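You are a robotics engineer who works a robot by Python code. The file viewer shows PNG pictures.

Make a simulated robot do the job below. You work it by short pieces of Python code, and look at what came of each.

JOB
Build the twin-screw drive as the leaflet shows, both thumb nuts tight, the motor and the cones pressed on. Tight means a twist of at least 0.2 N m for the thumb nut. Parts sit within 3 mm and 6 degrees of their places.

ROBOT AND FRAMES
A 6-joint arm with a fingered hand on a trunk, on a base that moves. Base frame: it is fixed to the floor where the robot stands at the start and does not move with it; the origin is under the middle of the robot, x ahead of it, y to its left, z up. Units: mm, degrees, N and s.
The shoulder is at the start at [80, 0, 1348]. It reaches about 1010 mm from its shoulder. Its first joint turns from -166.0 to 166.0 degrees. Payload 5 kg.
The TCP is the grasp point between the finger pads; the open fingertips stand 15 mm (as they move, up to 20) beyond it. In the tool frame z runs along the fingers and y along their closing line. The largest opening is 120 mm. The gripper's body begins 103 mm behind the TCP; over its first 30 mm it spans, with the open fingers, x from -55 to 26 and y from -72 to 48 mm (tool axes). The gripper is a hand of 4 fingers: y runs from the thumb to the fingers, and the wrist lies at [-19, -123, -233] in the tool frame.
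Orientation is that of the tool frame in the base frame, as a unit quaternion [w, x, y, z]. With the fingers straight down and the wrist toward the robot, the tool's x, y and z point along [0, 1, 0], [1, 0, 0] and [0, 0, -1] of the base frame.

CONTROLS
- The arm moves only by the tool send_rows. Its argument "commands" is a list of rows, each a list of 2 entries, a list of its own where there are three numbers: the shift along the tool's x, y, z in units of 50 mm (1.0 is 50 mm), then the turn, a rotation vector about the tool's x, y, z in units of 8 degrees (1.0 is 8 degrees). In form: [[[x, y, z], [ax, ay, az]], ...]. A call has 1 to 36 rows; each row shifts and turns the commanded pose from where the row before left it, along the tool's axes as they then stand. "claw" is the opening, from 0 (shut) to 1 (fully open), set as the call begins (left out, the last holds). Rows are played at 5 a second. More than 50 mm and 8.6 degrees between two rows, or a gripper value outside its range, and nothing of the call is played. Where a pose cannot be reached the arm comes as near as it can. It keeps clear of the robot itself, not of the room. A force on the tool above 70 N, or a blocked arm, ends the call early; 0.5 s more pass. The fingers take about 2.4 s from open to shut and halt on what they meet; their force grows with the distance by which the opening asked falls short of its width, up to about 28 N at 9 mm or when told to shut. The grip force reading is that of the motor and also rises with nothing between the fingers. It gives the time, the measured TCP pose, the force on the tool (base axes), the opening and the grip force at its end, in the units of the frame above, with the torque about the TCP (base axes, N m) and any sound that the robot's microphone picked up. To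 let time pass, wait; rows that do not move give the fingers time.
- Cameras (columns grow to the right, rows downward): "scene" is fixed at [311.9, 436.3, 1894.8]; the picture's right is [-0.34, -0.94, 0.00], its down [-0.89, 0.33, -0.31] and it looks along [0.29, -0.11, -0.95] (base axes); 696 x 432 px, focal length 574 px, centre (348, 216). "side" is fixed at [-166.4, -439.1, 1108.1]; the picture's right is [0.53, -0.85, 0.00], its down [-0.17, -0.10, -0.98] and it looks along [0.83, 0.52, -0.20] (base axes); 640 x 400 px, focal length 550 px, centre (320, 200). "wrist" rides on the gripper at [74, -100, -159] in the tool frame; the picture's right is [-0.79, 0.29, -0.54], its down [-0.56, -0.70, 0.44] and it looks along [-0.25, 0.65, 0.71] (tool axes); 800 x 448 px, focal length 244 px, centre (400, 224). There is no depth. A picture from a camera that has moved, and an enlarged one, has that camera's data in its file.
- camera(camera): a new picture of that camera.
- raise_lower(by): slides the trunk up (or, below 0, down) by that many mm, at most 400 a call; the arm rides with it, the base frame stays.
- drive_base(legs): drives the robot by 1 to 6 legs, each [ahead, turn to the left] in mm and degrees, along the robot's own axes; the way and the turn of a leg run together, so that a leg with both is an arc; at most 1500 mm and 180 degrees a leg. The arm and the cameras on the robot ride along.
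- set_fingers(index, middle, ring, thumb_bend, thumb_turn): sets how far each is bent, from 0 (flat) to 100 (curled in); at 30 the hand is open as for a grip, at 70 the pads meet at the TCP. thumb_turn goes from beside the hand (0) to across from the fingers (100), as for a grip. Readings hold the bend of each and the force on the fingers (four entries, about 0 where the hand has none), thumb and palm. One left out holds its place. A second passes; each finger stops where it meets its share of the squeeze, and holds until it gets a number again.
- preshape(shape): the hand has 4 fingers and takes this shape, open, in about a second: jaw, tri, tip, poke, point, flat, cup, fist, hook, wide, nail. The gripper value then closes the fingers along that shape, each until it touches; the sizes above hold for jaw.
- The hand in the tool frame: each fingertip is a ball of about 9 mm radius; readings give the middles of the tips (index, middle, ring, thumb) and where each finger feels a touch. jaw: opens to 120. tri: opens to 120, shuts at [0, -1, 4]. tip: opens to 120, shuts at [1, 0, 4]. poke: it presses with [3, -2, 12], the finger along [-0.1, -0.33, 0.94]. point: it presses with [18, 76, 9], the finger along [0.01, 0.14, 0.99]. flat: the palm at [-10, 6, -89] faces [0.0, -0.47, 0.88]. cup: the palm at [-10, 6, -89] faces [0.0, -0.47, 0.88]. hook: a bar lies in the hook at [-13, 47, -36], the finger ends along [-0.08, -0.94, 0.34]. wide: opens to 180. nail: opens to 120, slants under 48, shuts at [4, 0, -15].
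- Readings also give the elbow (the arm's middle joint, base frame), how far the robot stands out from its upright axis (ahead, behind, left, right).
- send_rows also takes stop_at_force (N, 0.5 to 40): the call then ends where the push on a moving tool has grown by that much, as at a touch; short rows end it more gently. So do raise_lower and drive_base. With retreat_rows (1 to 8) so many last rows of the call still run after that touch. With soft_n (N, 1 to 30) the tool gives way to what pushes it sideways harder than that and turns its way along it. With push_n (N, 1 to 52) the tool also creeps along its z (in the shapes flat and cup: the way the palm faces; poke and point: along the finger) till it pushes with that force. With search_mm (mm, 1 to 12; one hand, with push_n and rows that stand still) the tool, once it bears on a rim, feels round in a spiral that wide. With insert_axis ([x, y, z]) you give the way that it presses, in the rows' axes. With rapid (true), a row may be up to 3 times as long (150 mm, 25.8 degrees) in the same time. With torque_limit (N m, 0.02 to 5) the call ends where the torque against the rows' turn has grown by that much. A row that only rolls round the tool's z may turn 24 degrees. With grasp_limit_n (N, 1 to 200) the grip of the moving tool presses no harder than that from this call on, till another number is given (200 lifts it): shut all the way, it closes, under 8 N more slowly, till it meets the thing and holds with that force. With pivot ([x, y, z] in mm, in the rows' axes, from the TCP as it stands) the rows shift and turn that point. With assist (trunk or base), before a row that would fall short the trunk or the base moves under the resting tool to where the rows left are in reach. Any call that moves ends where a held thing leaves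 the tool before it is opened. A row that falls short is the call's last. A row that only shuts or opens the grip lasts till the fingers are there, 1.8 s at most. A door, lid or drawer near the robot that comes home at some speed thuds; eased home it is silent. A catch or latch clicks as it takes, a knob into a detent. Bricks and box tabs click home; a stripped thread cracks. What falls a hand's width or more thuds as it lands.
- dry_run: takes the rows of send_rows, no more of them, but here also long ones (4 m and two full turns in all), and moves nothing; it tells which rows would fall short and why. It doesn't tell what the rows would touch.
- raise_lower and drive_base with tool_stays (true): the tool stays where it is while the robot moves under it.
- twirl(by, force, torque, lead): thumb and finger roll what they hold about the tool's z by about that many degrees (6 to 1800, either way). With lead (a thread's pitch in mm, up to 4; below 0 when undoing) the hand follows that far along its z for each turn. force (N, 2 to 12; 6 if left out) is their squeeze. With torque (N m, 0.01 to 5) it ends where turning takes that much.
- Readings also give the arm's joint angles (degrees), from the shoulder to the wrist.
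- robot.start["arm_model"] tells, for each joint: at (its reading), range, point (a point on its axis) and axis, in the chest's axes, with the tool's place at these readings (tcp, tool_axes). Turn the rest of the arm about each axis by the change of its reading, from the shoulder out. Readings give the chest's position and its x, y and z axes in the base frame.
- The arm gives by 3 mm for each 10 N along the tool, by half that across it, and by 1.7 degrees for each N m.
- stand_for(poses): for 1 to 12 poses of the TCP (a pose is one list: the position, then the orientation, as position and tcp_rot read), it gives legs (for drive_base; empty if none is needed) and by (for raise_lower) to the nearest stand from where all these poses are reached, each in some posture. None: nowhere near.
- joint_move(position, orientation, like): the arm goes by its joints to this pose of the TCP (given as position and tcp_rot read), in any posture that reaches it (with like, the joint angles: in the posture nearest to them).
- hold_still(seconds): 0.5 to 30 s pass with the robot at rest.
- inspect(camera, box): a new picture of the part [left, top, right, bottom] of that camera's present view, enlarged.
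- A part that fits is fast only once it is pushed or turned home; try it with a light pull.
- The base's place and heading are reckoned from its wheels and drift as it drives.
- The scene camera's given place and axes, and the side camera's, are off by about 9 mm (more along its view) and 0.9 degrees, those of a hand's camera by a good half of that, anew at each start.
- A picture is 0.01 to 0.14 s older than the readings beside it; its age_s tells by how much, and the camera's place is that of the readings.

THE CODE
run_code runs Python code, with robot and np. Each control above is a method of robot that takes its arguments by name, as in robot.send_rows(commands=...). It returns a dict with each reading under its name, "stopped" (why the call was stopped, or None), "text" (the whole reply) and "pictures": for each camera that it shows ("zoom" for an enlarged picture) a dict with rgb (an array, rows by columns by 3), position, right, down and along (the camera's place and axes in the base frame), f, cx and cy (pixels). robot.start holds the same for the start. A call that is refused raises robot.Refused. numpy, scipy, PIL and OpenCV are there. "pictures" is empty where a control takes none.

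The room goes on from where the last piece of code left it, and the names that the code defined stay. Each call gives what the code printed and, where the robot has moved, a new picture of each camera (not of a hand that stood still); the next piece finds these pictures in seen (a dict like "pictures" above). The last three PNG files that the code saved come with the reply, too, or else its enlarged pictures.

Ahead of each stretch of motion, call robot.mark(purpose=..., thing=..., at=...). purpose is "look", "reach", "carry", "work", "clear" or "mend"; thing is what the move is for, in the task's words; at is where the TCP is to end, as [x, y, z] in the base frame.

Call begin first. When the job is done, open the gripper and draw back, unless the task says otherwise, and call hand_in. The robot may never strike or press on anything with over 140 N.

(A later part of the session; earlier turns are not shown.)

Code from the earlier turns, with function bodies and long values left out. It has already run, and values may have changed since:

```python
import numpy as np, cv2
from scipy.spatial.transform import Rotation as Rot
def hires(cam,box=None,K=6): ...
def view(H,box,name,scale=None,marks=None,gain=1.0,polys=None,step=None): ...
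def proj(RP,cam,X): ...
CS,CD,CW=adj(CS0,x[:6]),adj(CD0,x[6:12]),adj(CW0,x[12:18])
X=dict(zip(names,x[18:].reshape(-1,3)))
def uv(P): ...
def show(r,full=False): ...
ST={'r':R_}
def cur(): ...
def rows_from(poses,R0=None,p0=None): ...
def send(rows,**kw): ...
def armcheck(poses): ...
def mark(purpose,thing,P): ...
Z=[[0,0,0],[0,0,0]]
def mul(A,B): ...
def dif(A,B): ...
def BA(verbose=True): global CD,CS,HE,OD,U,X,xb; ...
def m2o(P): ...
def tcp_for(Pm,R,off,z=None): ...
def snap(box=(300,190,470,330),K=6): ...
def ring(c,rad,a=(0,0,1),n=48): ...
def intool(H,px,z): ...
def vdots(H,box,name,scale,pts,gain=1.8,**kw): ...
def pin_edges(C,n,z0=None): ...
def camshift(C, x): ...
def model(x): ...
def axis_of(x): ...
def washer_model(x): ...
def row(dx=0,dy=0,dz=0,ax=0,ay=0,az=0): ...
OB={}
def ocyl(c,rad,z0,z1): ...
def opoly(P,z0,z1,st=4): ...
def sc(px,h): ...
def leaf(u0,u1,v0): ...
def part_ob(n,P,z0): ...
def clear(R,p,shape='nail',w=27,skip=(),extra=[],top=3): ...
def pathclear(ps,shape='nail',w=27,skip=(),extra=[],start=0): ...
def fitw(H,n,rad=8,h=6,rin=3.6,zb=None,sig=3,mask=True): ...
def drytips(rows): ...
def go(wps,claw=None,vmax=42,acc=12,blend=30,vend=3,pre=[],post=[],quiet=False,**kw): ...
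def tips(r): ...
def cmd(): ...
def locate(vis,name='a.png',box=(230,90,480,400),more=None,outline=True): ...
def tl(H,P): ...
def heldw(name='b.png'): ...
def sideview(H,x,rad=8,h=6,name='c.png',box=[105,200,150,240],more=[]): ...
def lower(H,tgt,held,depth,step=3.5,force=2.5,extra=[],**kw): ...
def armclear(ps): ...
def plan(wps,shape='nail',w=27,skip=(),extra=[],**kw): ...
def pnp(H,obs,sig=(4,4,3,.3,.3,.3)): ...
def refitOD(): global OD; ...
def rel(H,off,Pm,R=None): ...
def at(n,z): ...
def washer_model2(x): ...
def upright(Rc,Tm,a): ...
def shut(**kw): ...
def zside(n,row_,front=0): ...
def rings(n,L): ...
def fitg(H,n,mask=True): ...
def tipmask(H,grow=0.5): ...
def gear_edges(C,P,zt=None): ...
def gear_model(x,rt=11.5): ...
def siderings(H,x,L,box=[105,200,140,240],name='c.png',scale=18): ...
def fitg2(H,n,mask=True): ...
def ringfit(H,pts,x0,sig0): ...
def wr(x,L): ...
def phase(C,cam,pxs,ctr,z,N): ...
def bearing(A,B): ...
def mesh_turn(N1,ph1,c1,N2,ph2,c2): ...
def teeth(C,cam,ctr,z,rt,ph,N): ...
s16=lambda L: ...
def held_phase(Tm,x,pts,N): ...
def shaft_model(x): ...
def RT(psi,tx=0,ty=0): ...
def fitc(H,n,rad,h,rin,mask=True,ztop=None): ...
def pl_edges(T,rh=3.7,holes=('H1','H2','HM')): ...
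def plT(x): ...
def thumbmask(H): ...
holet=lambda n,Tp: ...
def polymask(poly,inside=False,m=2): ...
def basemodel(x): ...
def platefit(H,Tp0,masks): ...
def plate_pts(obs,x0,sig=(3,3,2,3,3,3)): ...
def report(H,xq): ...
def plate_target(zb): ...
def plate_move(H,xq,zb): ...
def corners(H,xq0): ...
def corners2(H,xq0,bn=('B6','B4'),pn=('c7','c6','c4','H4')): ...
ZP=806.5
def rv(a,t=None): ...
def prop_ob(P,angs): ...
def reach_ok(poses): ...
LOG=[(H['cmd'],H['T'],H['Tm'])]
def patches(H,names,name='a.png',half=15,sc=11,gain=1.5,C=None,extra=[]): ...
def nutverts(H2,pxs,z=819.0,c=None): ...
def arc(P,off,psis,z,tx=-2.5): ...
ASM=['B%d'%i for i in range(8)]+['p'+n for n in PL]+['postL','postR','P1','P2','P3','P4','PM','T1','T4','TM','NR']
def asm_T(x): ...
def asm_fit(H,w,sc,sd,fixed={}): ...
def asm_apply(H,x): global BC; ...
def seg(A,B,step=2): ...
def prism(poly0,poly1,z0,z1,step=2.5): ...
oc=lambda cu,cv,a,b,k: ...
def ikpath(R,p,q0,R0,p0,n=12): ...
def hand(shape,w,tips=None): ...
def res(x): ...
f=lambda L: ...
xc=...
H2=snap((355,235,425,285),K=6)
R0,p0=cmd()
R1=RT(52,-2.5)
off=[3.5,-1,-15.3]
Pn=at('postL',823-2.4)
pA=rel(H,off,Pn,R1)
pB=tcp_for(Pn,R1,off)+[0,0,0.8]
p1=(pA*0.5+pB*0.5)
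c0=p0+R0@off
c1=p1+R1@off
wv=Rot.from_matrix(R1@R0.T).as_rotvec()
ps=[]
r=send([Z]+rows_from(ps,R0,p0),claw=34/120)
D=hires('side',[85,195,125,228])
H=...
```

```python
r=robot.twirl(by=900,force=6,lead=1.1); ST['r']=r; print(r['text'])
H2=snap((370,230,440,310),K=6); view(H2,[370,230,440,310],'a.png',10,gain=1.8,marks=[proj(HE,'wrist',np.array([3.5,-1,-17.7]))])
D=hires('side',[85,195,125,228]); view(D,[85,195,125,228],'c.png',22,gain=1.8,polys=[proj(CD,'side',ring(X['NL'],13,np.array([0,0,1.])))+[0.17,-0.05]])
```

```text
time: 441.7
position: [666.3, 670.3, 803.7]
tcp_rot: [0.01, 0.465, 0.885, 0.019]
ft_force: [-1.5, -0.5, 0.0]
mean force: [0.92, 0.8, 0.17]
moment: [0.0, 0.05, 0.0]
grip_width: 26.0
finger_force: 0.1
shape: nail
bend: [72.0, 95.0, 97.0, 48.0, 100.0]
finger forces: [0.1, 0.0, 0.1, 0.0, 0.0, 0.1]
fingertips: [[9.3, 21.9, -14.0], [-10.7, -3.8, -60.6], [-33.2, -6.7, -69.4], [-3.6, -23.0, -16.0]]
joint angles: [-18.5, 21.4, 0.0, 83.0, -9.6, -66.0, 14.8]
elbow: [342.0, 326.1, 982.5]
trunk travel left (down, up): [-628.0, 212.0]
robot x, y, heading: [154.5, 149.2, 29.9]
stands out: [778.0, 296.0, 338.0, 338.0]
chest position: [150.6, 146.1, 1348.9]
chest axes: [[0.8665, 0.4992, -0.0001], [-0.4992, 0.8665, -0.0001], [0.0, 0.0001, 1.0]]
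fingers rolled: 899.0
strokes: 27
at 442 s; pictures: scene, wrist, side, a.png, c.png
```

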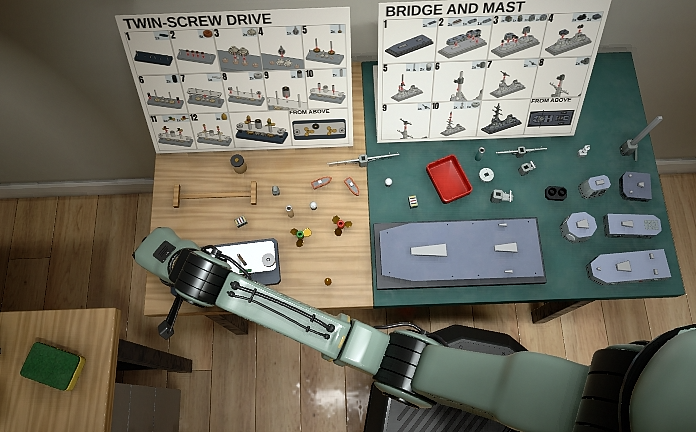

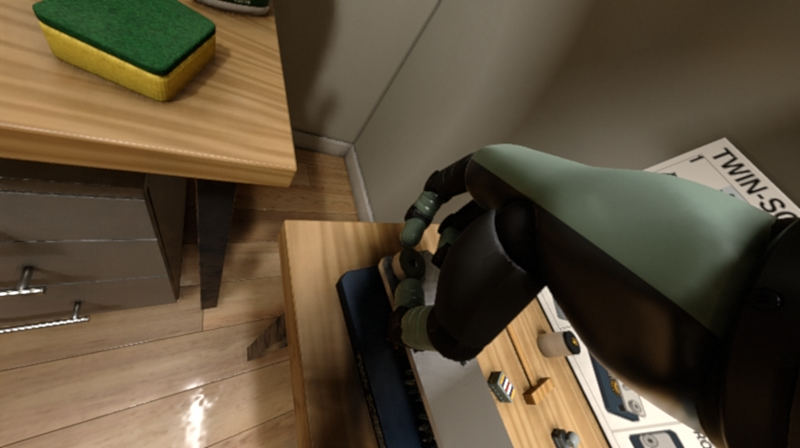

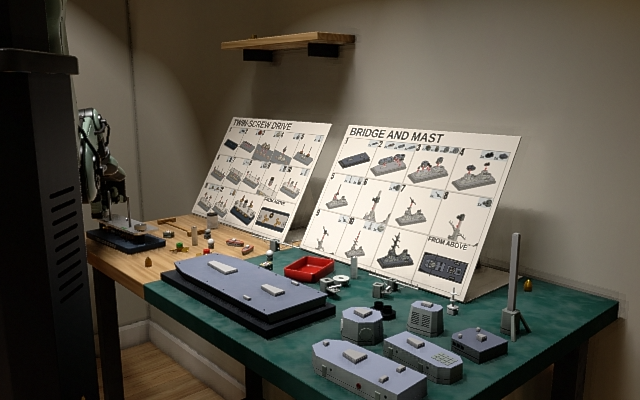

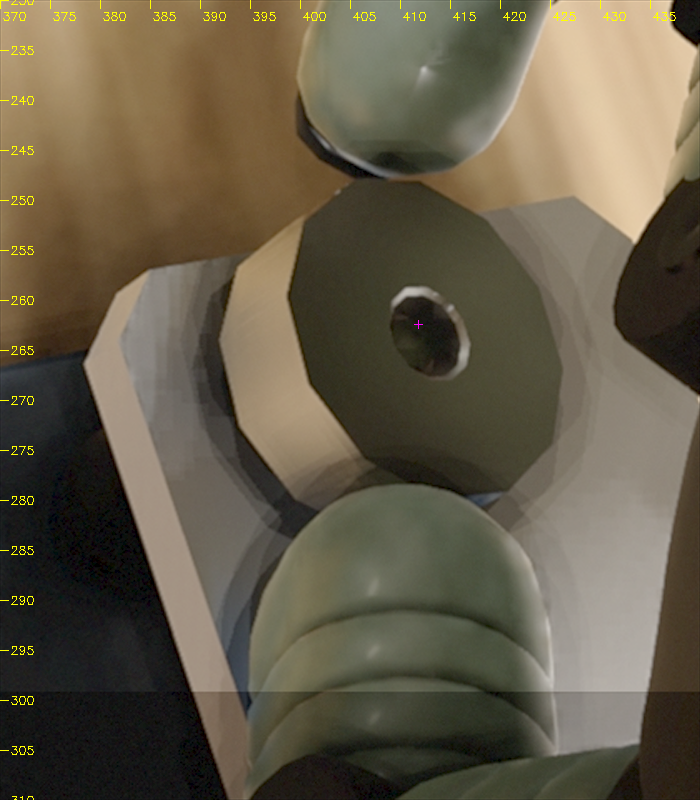

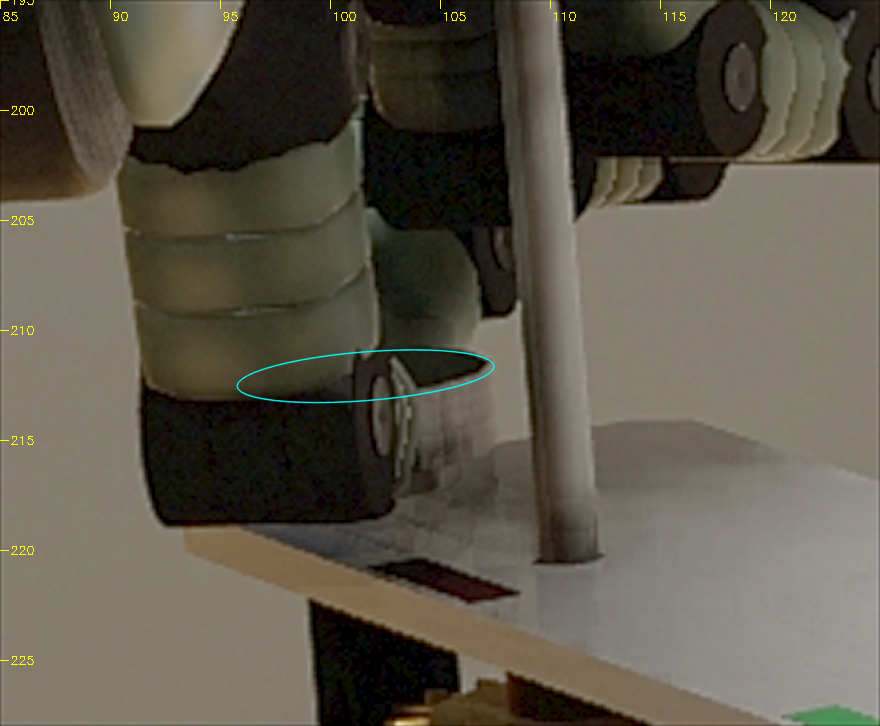

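```python
print(nutverts(H2,[(398.8,259.5),(400.9,268.3),(406.3,275.6),(400.4,251.9),(405.2,248.1),(411.9,248.2),(424.1,258.8),(426.2,267.0),(425.1,274.3)],c=(412.8,263.3),z=819.3))
r=send([Z],grasp_limit_n=18)
r=robot.twirl(by=230,force=11,lead=0.8); ST['r']=r; print(r['text'])
H2=snap((370,230,440,310),K=6); view(H2,[370,230,440,310],'a.png',10,gain=1.8,marks=[proj(HE,'wrist',np.array([3.5,-1,-17.7]))])
D=hires('side',[85,195,125,228]); view(D,[85,195,125,228],'c.png',22,gain=1.8,polys=[proj(CD,'side',ring(X['NL'],13,np.array([0,0,1.])))+[0.17,-0.05]])
```

```text
[24.3, 25.1, 24.4, 23.6, 25.1, 25.1, 24.3, 24.1, 24.6]
time: 457.2
position: [666.5, 670.5, 803.7]
tcp_rot: [0.01, 0.465, 0.885, 0.019]
ft_force: [0.3, -0.4, 0.5]
mean force: [1.03, 0.06, 0.18]
moment: [0.01, 0.02, 0.0]
grip_width: 26.8
finger_force: 0.1
shape: nail
bend: [71.0, 95.0, 98.0, 48.0, 100.0]
finger forces: [0.1, 0.0, 0.1, 0.1, 0.1, 0.0]
fingertips: [[6.4, 22.7, -14.1], [-10.2, -4.3, -61.2], [-33.6, -6.6, -70.1], [1.0, -23.1, -16.7]]
joint angles: [-18.5, 21.4, 0.0, 82.9, -9.6, -65.9, 14.8]
elbow: [342.0, 326.1, 982.5]
trunk travel left (down, up): [-628.0, 212.0]
robot x, y, heading: [154.5, 149.2, 30.0]
stands out: [778.0, 296.0, 338.0, 338.0]
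chest position: [150.5, 146.0, 1348.9]
chest axes: [[0.8664, 0.4993, 0.0], [-0.4993, 0.8664, 0.0], [0.0, 0.0, 1.0]]
fingers rolled: 215.0
strokes: 6
stopped: it turns too hard, or the strokes slip, at about 0.22 N m
at 457 s; pictures: scene, wrist, side, a.png, c.png
```

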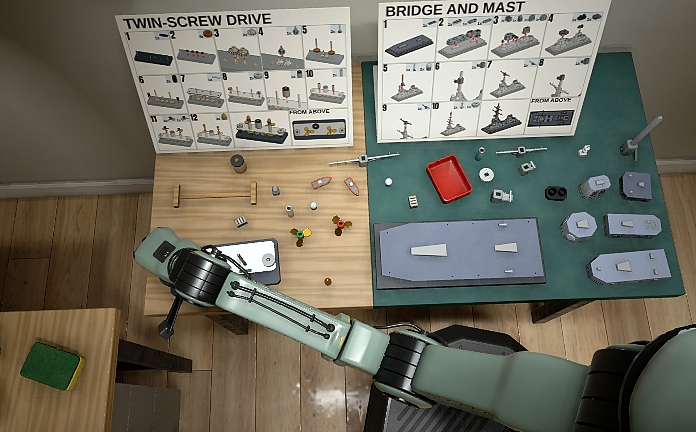

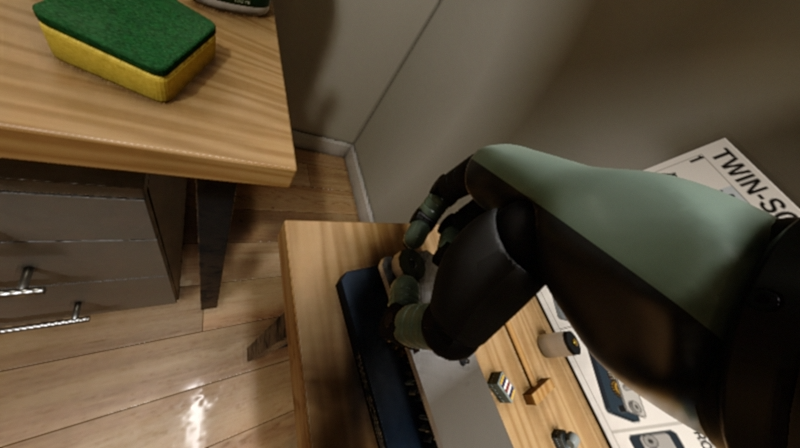

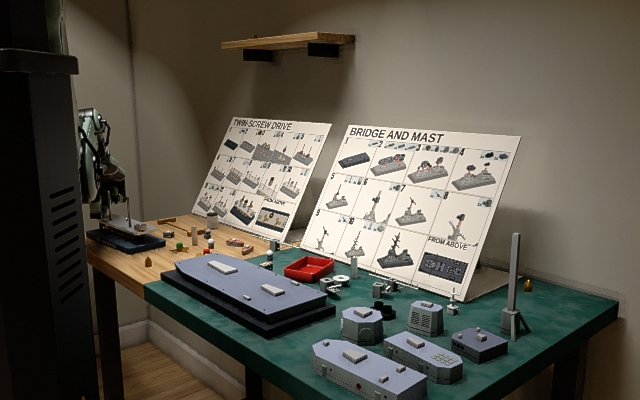

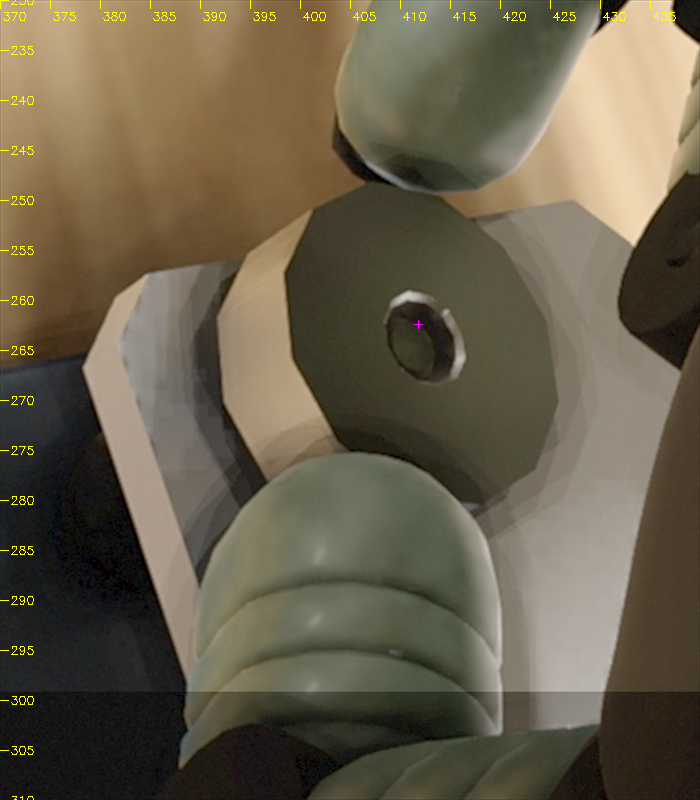

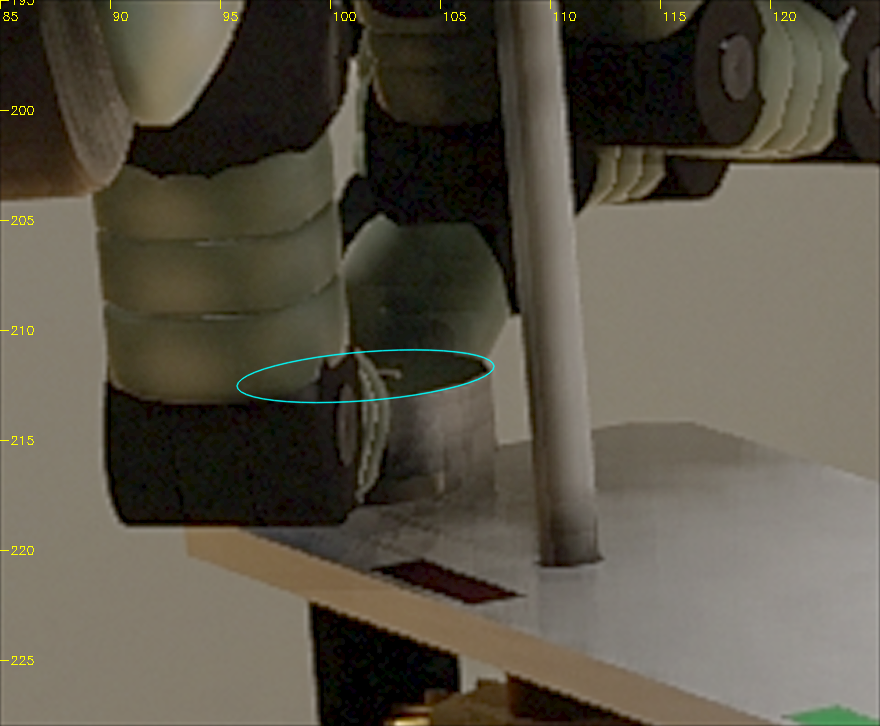

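```python
print(nutverts(H2,[(398.5,257.2),(399.2,265.6),(401.5,250.7),(424.5,262.2),(425.8,270.2),(423.6,276.8)],c=(412.4,263.7)))
OB['nutB']=part_ob('nutB',X['postL'],ZP)
off=np.array([3.5,-0.7,-15.5]); Pn=at('postL',817.0)
for ty in (0,-6,-10,-14):
    print(ty,[(s,clear(RT(s,-2.5,ty),tcp_for(Pn,RT(s,-2.5,ty),off)+[0,0,1],'nail',24,skip=('postL','nutB','plate2','spA'),top=1)[0][::2]) for s in (25,30,35,40,60,65,70,75)])
CM=cmd(); print(CM[1]+CM[0]@off, m2o(Pn), cur()[1]-CM[1]); print(intool(H2,(412.4,263.7),819.0+1.2))
```

```text
[14.3, 14.2, 13.7, 13.3, 13.4, 14.5]
0 [(25, (-4.5, 10)), (30, (-2.1, 10)), (35, (1.0, 10)), (40, (4.2, 10)), (60, (8.3, 2)), (65, (4.2, 2)), (70, (0.1, 2)), (75, (-3.9, 2))]
-6 [(25, (-0.1, 10)), (30, (0.8, 10)), (35, (2.6, 10)), (40, (4.9, 10)), (60, (12.8, 0)), (65, (9.0, 2)), (70, (4.9, 2)), (75, (0.9, 2))]
-10 [(25, (3.2, 10)), (30, (3.8, 10)), (35, (4.8, 10)), (40, (6.3, 10)), (60, (12.9, 0)), (65, (9.6, 0)), (70, (5.7, 1)), (75, (1.7, 1))]
-14 [(25, (6.8, 10)), (30, (7.1, 10)), (35, (7.7, 10)), (40, (8.6, 10)), (60, (13.0, 0)), (65, (9.7, 0)), (70, (5.9, 1)), (75, (1.9, 1))]
[662.75 672.21 818.34] [663.6  671.45 817.  ] [0.63 0.39 0.81]
[  2.46  -1.35 -17.22]
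at 457 s; pictures: scene, wrist, side
```

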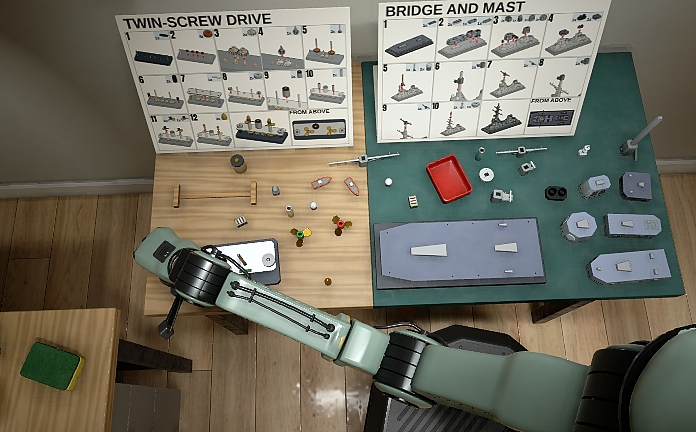

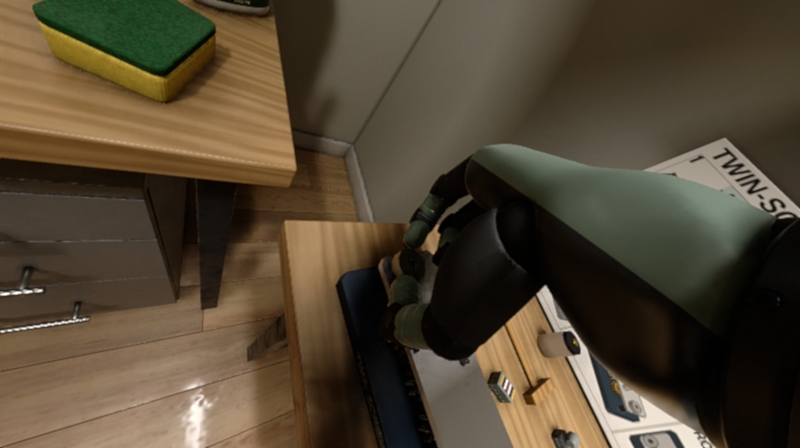

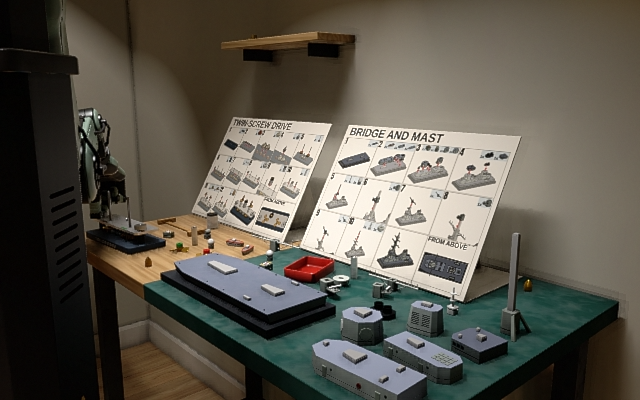

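```python
Rm,pm=cur(); cN=pm+Rm@(off+[-1.0,-0.65,0.2])
ps=[]
for t in (0.2,0.5,0.8,1.0):
    R=RT(52+17.5*t,-2.5,-14*min(1,t*1.3)); ps.append((R,cN-R@off))
r=send([Z]+rows_from(ps,*CM),claw=33/120); show(r); tips(r)
Rm,pm=cur(); print(pm+Rm@off-cN)
H2=snap((370,230,440,310),K=6); dn=Rm.T@[0,0,-1.]; view(H2,[370,230,440,310],'a.png',10,gain=1.8,marks=[proj(HE,'wrist',off-dn*1.9)])
D=hires('side',[80,185,125,228]); view(D,[80,185,125,228],'c.png',18,gain=1.8)
```

```text
t 458.7 uvz [838.06 439.83 804.8 ] F [-0.4, -0.9, -0.7] M [0.02, -0.06, 0.0] w 32.7 gf 0.1 stopped None
  tips [2.3, 25.1, -14.7] [3.1, -27.3, -16.8] touch None ff [0.1, 0.0, 0.0, 0.0, 0.1, 0.1]
[0.26 0.15 0.01]
at 459 s; pictures: scene, wrist, side, a.png, c.png
```

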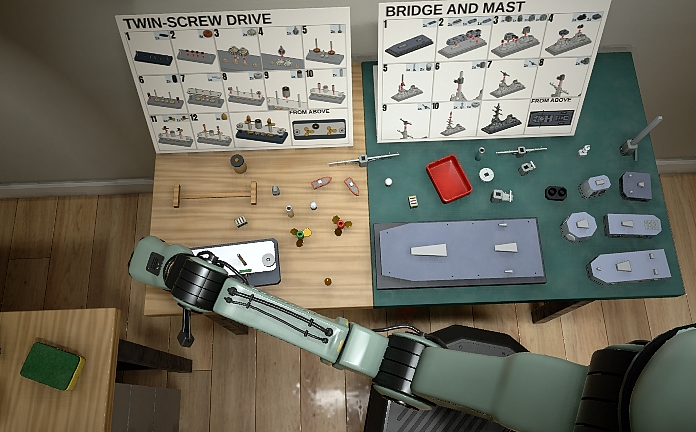

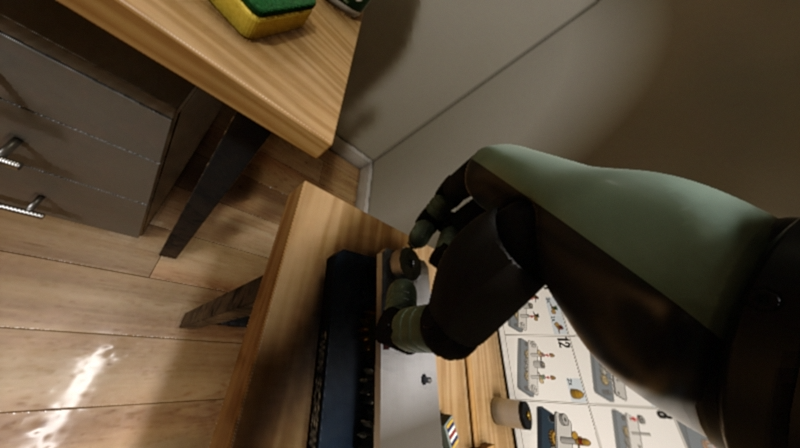

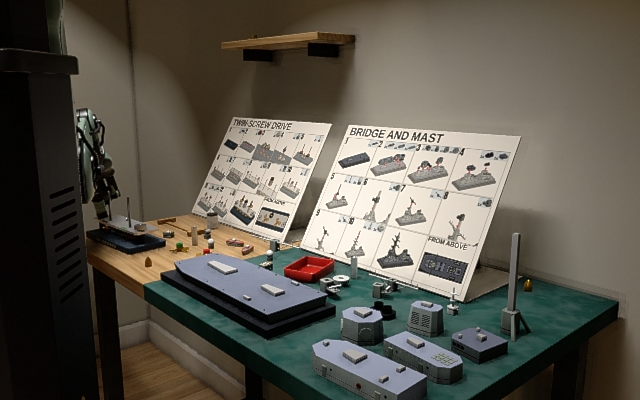

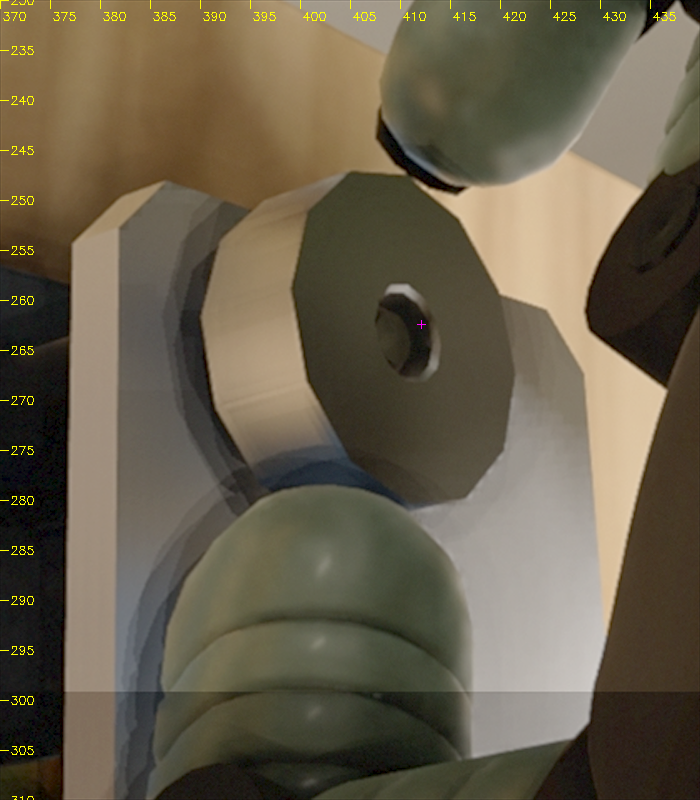

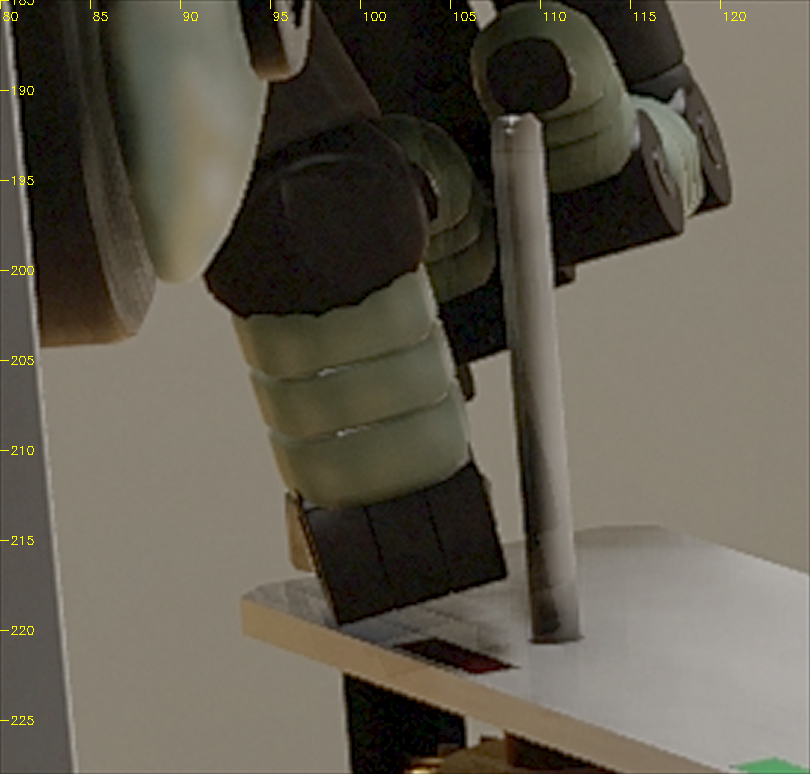

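```python
H=pnp(H2,{'pc5':(381.9,252.8),'pc6':(386.6,248.0),'pc7':(424.6,260.8),'pc0':(428.3,267.4),'NL':(410.7,263.2)},sig=(1.5,1.5,1.0,.3,.3,.3)); H['cmd']=cmd()
t=tl(H,X['NL']); print(t,(t-off)@(Rm.T@RT(69.5)), H['Tm'][1][2])
HH=dict(H); HH['C']=H['C2']; print(nutverts(HH,[(399.2,258.7),(400.8,268.0),(400.7,250.9),(405.0,247.2),(410.8,247.6),(419.7,258.8),(421.5,267.1),(420.3,274.7),(416.6,279.7)],c=(410.7,263.2)))
```

```text
pnp [ 0.55  0.43 -0.36 -0.13 -0.19  0.16] [ 0.   0.1  0.1  0.2  0.   0.1  0.1 -0.1 -0.2 -0.3]
[  3.66  -1.   -16.19] [ 0.32 -0.33 -0.61] 804.2809600446099
[14.2, 15.0, 14.1, 14.9, 13.0, 15.1, 15.3, 15.1, 15.0]
at 459 s; pictures: scene, wrist, side
```

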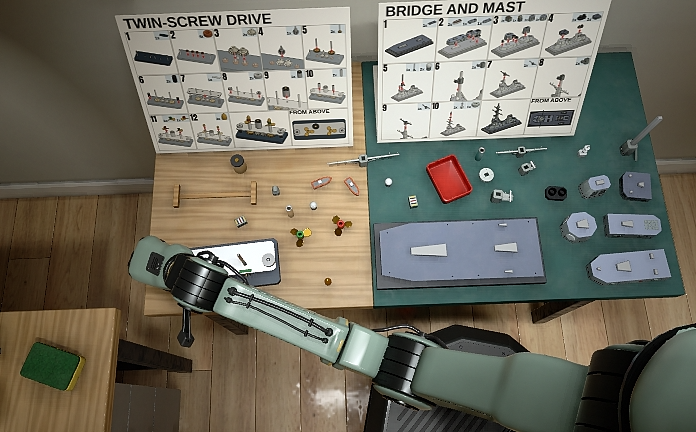

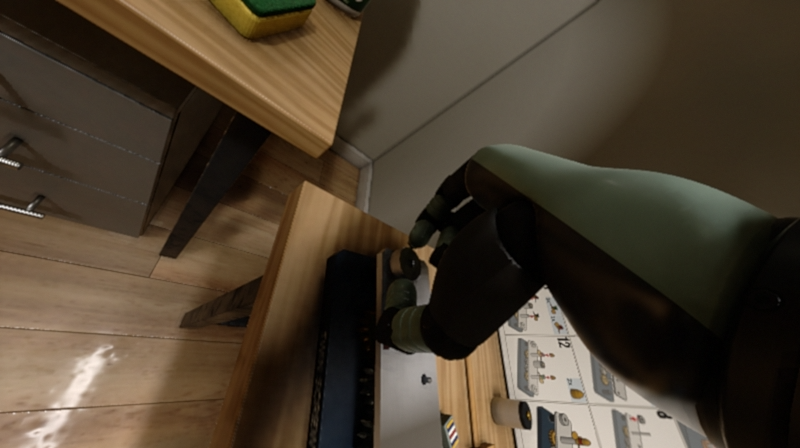

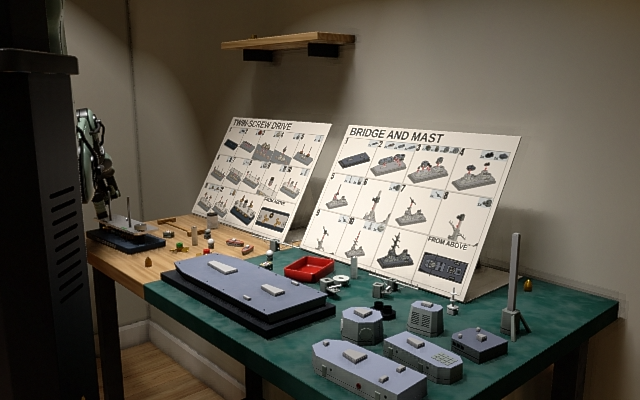

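```python
r=send([row(*(dn*0.7))]*2,stop_at_force=2); show(r); tips(r)
r=shut(grasp_limit_n=18)
r=send([Z]); show(r); tips(r)
ft=np.array(r['fingertips'])
if abs(ft[0,0]-4)<2.5 and abs(ft[3,0]-3)<2.5 and np.linalg.norm(r['ft_force'])<5:
    r=send([row(0,0,0,*(dn*2.5))]*7,torque_limit=0.27,pivot=list(off)); show(r); tips(r)
    print([send([Z])['moment'] for i in range(2)])
H2=snap((370,230,440,310),K=6); view(H2,[370,230,440,310],'a.png',10,gain=1.8,marks=[proj(HE,'wrist',off-dn*1.9)])
```

```text
t 459.2 uvz [838.89 439.15 803.2 ] F [-0.2, 0.6, -0.4] M [0.02, -0.02, 0.01] w 32.7 gf 0.2 stopped None
  tips [2.3, 25.1, -14.7] [3.1, -27.3, -16.8] touch None ff [0.0, 0.1, 0.1, 0.0, 0.0, 0.0]
t 460.7 uvz [838.01 440.69 801.9 ] F [0.4, -0.8, 0.3] M [0.02, 0.01, 0.03] w 19.9 gf 17.1 stopped None
  tips [4.7, 17.8, -15.1] [2.9, -20.3, -15.7] touch [[4.1, 12.1, -12.1], -, -, [4.1, -14.7, -17.1]] ff [14.7, 0.1, 0.1, 0.0, 14.5, 0.1]
t 461.3 uvz [838.11 440.34 801.9 ] F [0.2, 0.0, 0.7] M [0.05, 0.0, 0.04] w 19.4 gf 18.3 stopped None
  tips [4.0, 18.1, -15.7] [1.8, -21.6, -17.0] touch [[3.5, 12.4, -12.1], -, -, [3.3, -14.0, -17.5]] ff [16.1, 0.1, 0.1, 0.1, 15.7, 0.0]
t 463.1 uvz [838.31 438.29 803.5 ] F [-0.3, 5.1, 0.0] M [-0.07, -0.03, 0.18] w 18.4 gf 17.7 stopped None
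  tips [5.1, 17.3, -15.5] [3.3, -21.0, -17.6] touch [[2.1, 10.9, -12.3], -, -, [2.2, -14.3, -14.8]] ff [18.5, 0.0, 0.0, 0.0, 15.0, 0.0]
[[-0.05, -0.08, 0.17], [0.0, -0.03, 0.16]]
at 464 s; pictures: scene, wrist, side, a.png
```

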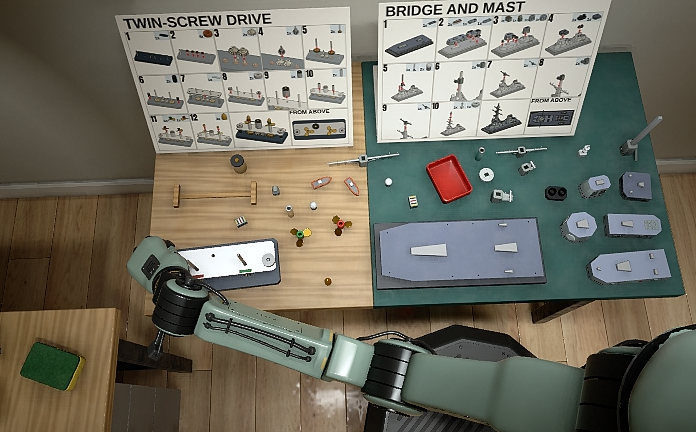

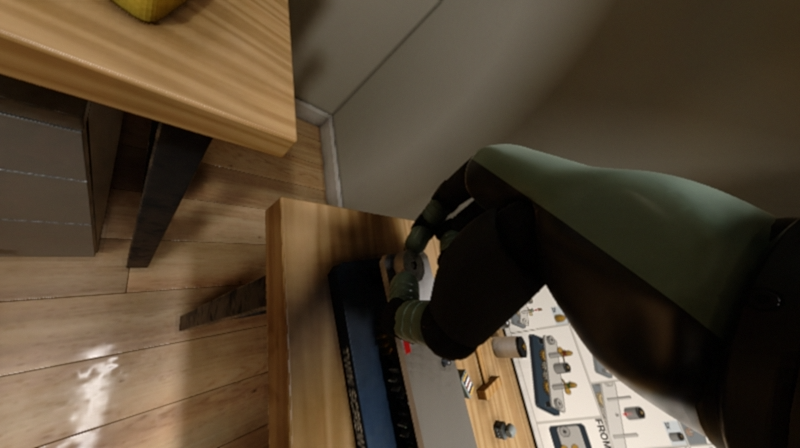

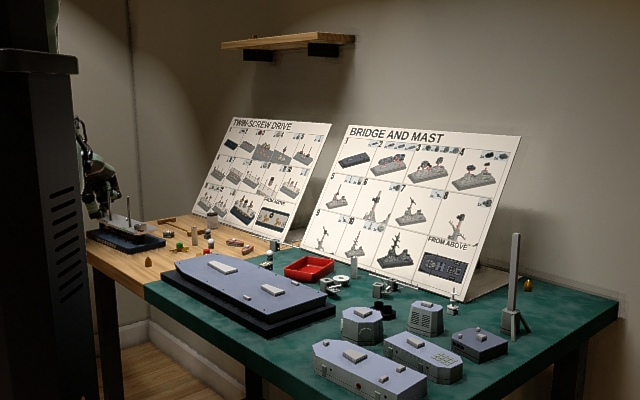

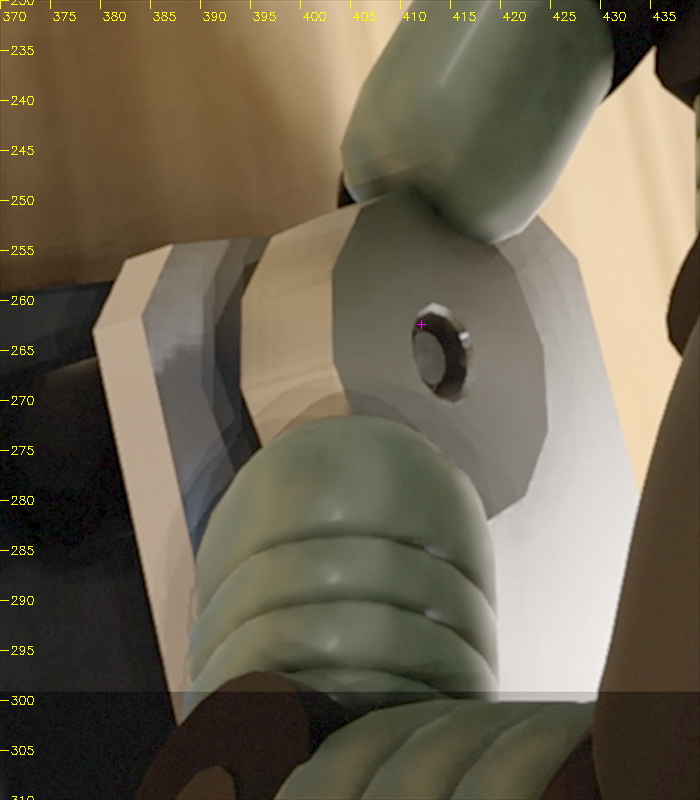

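```python
H=pnp(H2,{'pc5':(384.3,261.2),'pc6':(387.3,254.4),'pc0':(427.7,255.9),'NL':(414.2,265.3)},sig=(1.5,1.5,1.0,.3,.3,.3)); H['cmd']=cmd()
Rm,pm=cur()
t=tl(H,X['NL']); print(t,(t-off)@(Rm.T@RT(52)), H['Tm'][1][2], 'lag',(pm-H['cmd'][1])@RT(52), 'F level',np.array(ST['r']['ft_force'])@RT(52))
HH=dict(H); HH['C']=H['C2']; print(nutverts(HH,[(403.2,257.0),(403.2,265.8),(405.8,250.7),(421.3,256.6),(424.3,264.6),(424.8,272.8),(422.6,279.5)],c=(414.2,265.3)))
print(uv(H['Tm'][1]+H['Tm'][0]@off)-uv(X['NL']), (H['cmd'][1]+H['cmd'][0]@off-cN)@RT(52))
```

```text
pnp [-0.11  0.18 -0.33 -0.25 -0.14  0.35] [-0.1  0.4  0.1  0.1  0.1 -0.1 -0.1 -0.5]
[  0.9   -1.44 -17.36] [-2.08 -0.82 -2.4 ] 802.4970409324449 lag [ 1.75  1.28 -0.27] F level [5.24 1.91 0.3 ]
[13.1, 13.2, 14.2, 13.7, 14.0, 14.9, 15.2]
[ 1.91 -1.14 -2.41] [0.34 0.39 1.55]
at 464 s; pictures: scene, wrist, side
```

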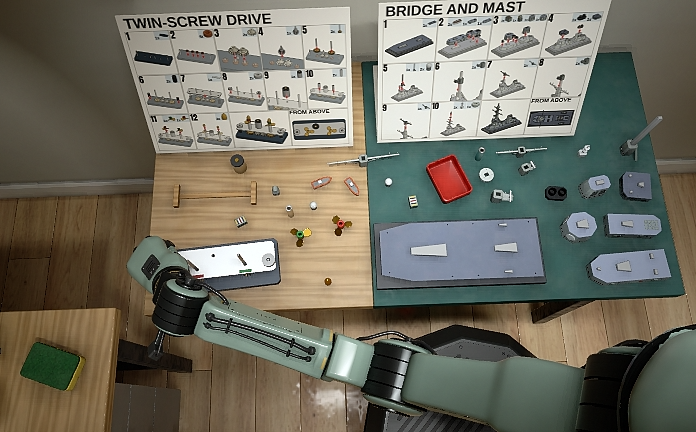

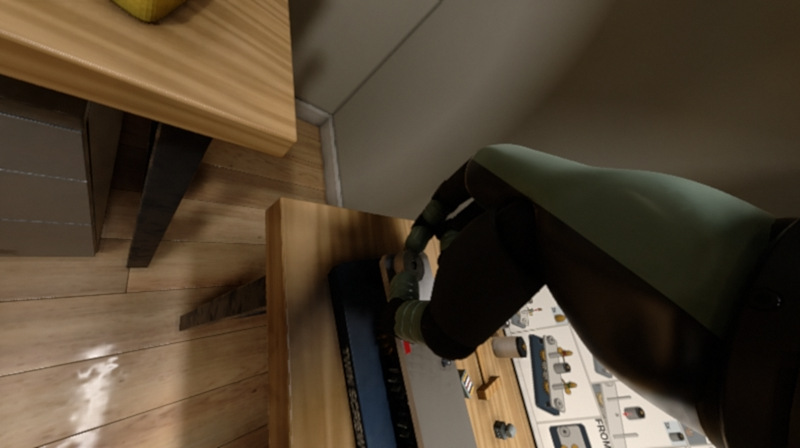

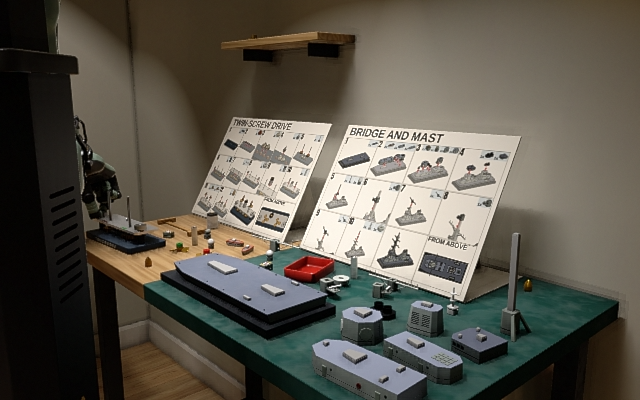

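```python
L=Rm.T@RT(52)
r=send([row(*(L@[-1.8,-0.9,0]))]+[Z]); show(r); tips(r)
def tq(n=3):
    rs=[ST['r']]+[send([Z]) for i in range(n-1)]; F=np.mean([q['ft_force'] for q in rs],0); M=np.mean([q['moment'] for q in rs],0)
    Rm,pm=cur(); rr=Rm@off/1000; return round(M[2]-np.cross(rr,F)[2],3),F.round(1)
print(tq())
for i in range(4):
    r=send([row(0,0,0,*(dn*2.0))]*2,torque_limit=0.12,pivot=list(off)); T_=tq(2); print(i,T_,r['fingertips'][0],r['fingertips'][3],r['stopped'])
    if T_[0]>0.25 or np.linalg.norm(T_[1])>7: break
H2=snap((370,230,440,310),K=6); view(H2,[370,230,440,310],'a.png',10,gain=1.8,marks=[proj(HE,'wrist',off-dn*2.2)])
```

```text
t 464.2 uvz [838.12 438.35 803.5 ] F [0.3, 9.1, -0.6] M [-0.07, -0.07, 0.14] w 18.5 gf 18.3 stopped None
  tips [5.1, 17.3, -15.5] [3.3, -21.0, -17.6] touch [[1.1, 12.3, -11.5], -, -, [1.4, -13.1, -15.0]] ff [20.0, 0.0, 0.0, 0.1, 14.1, 0.0]
(np.float64(0.188), array([0.3, 9.4, 0. ]))
0 (np.float64(0.236), array([-1.5,  8. , -0.3])) [5.1, 17.3, -15.5] [3.3, -21.0, -17.6] None
at 466 s; pictures: scene, wrist, side, a.png
```

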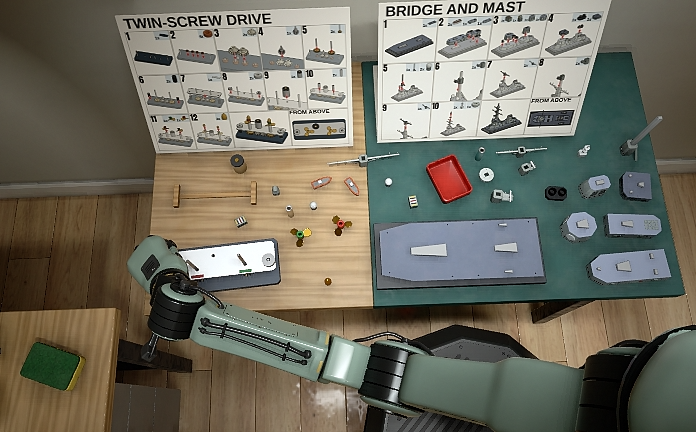

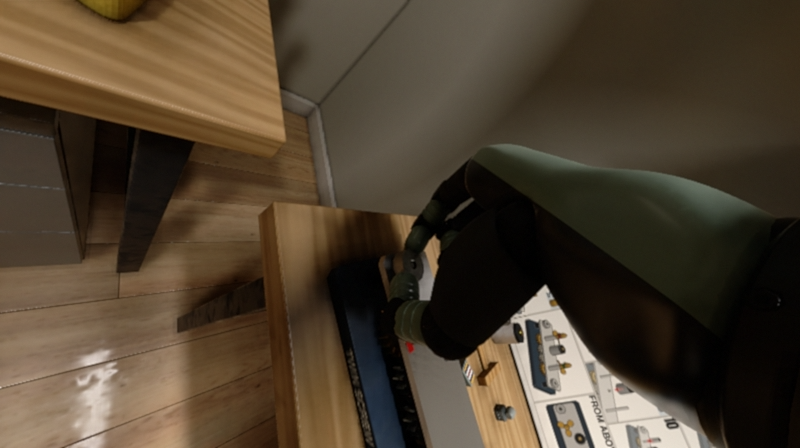

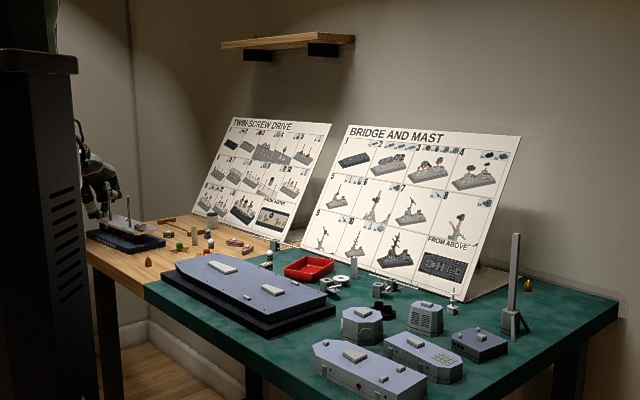

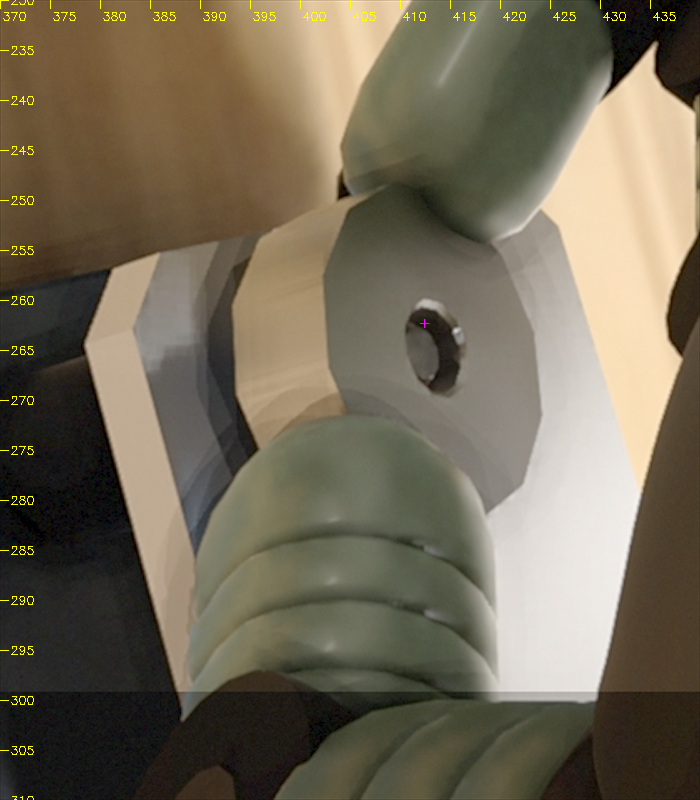

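```python
print(nutverts(H2,[(402.4,257.8),(402.9,266.9),(404.8,251.1),(423.3,263.0),(424.1,271.2),(422.2,278.0)],c=(413.6,264.7),z=820))
Rm,pm=cur(); F=Rm.T@T_[1]; F-=dn*(F@dn); sh_=F/np.linalg.norm(F)*2.2
r=send([row(*sh_,*(dn*1.5)),row(0,0,0,*(dn*1.5))],pivot=list(off)); T_=tq(3); print(T_)
for i in range(3):
    if T_[0]>0.26 or np.linalg.norm(T_[1])>7: break
    r=send([row(0,0,0,*(dn*2.0))]*2,torque_limit=0.12,pivot=list(off)); T_=tq(3); print(i,T_,r['fingertips'][0],r['fingertips'][3],r['stopped'])
H2=snap((370,230,440,310),K=6); view(H2,[370,230,440,310],'a.png',10,gain=1.8,marks=[proj(HE,'wrist',off-dn*2.2)])
Rm,pm=cur(); print(np.degrees(np.arctan2(Rm[1,0],Rm[0,0]))-np.degrees(np.arctan2(RT(0)[1,0],RT(0)[0,0])))
```

```text
[13.8, 14.5, 13.9, 13.5, 13.7, 13.8]
(np.float64(0.216), array([-1.3,  4.4,  0.3]))
0 (np.float64(0.215), array([-1.3,  2.3,  0.5])) [4.9, 16.2, -15.2] [2.9, -21.0, -17.1] None
1 (np.float64(0.151), array([ 0.3,  2.6, -0.1])) [4.9, 17.9, -15.0] [4.1, -22.0, -16.9] None
2 (np.float64(0.212), array([2.2, 1.4, 0.2])) [4.9, 17.9, -15.0] [2.3, -21.1, -16.4] None
33.391526130878034
at 471 s; pictures: scene, wrist, side, a.png
```

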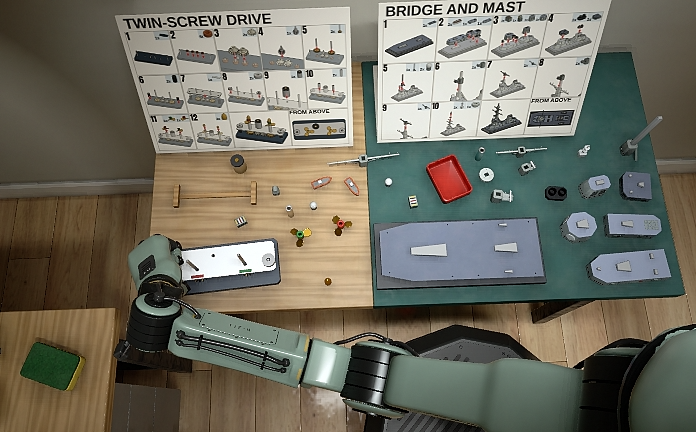

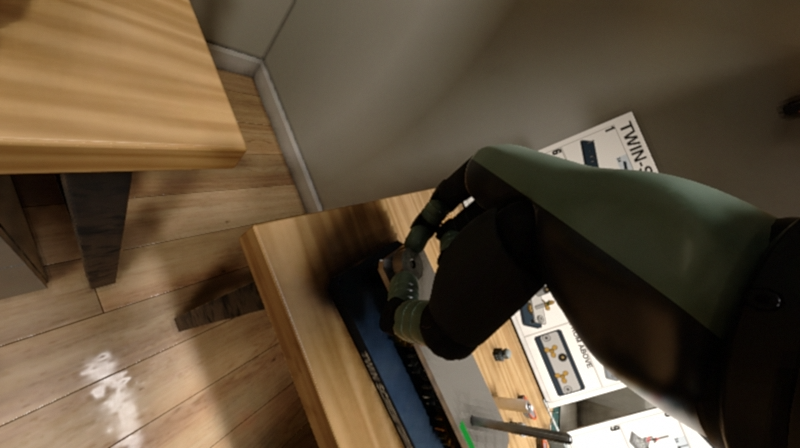

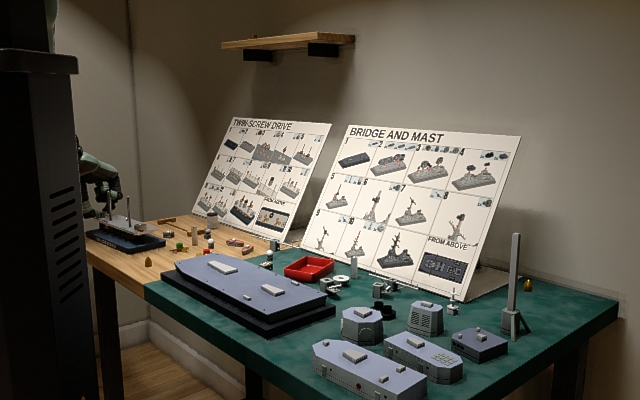

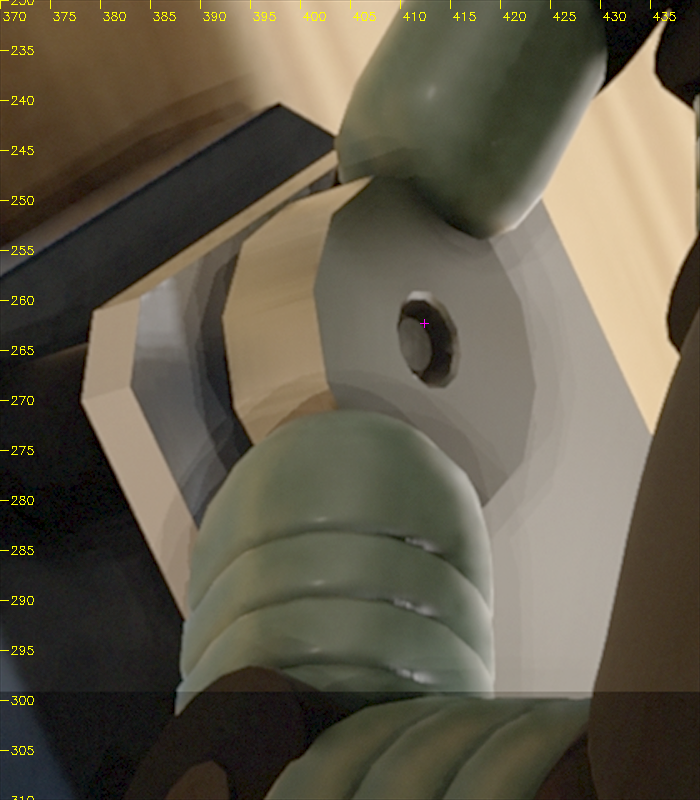

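```python
print(nutverts(H2,[(401.3,258.9),(403.0,268.3),(402.9,251.4),(422.1,260.3),(423.5,268.4),(422.2,275.9)],c=(412.8,263.9),z=820))
r=send([row(0,0,0,*(dn*2.0))]*4,torque_limit=0.12,pivot=list(off)); T_=tq(4); print(T_,r['fingertips'][0],r['fingertips'][3],r['stopped'], ST['r']['finger forces'])
H2=snap((370,230,440,310),K=6); view(H2,[370,230,440,310],'a.png',10,gain=1.8,marks=[proj(HE,'wrist',off-dn*2.2)])
D=hires('side',[80,180,170,260]); view(D,[80,180,170,260],'c.png',11,gain=1.8,marks=proj(CD,'side',np.array([X['B3'],X['B4'],X['B2'],X['B5'],X['T1'],X['T4']])))
```

```text
[6.0, 7.3, 6.7, 5.4, 6.5, 6.3]
(np.float64(0.179), array([ 0.9,  1.2, -1.5])) [4.1, 17.8, -13.8] [2.3, -21.1, -16.4] None [17.5, 0.0, 0.0, 0.0, 15.5, 0.0]
at 473 s; pictures: scene, wrist, side, a.png, c.png
```

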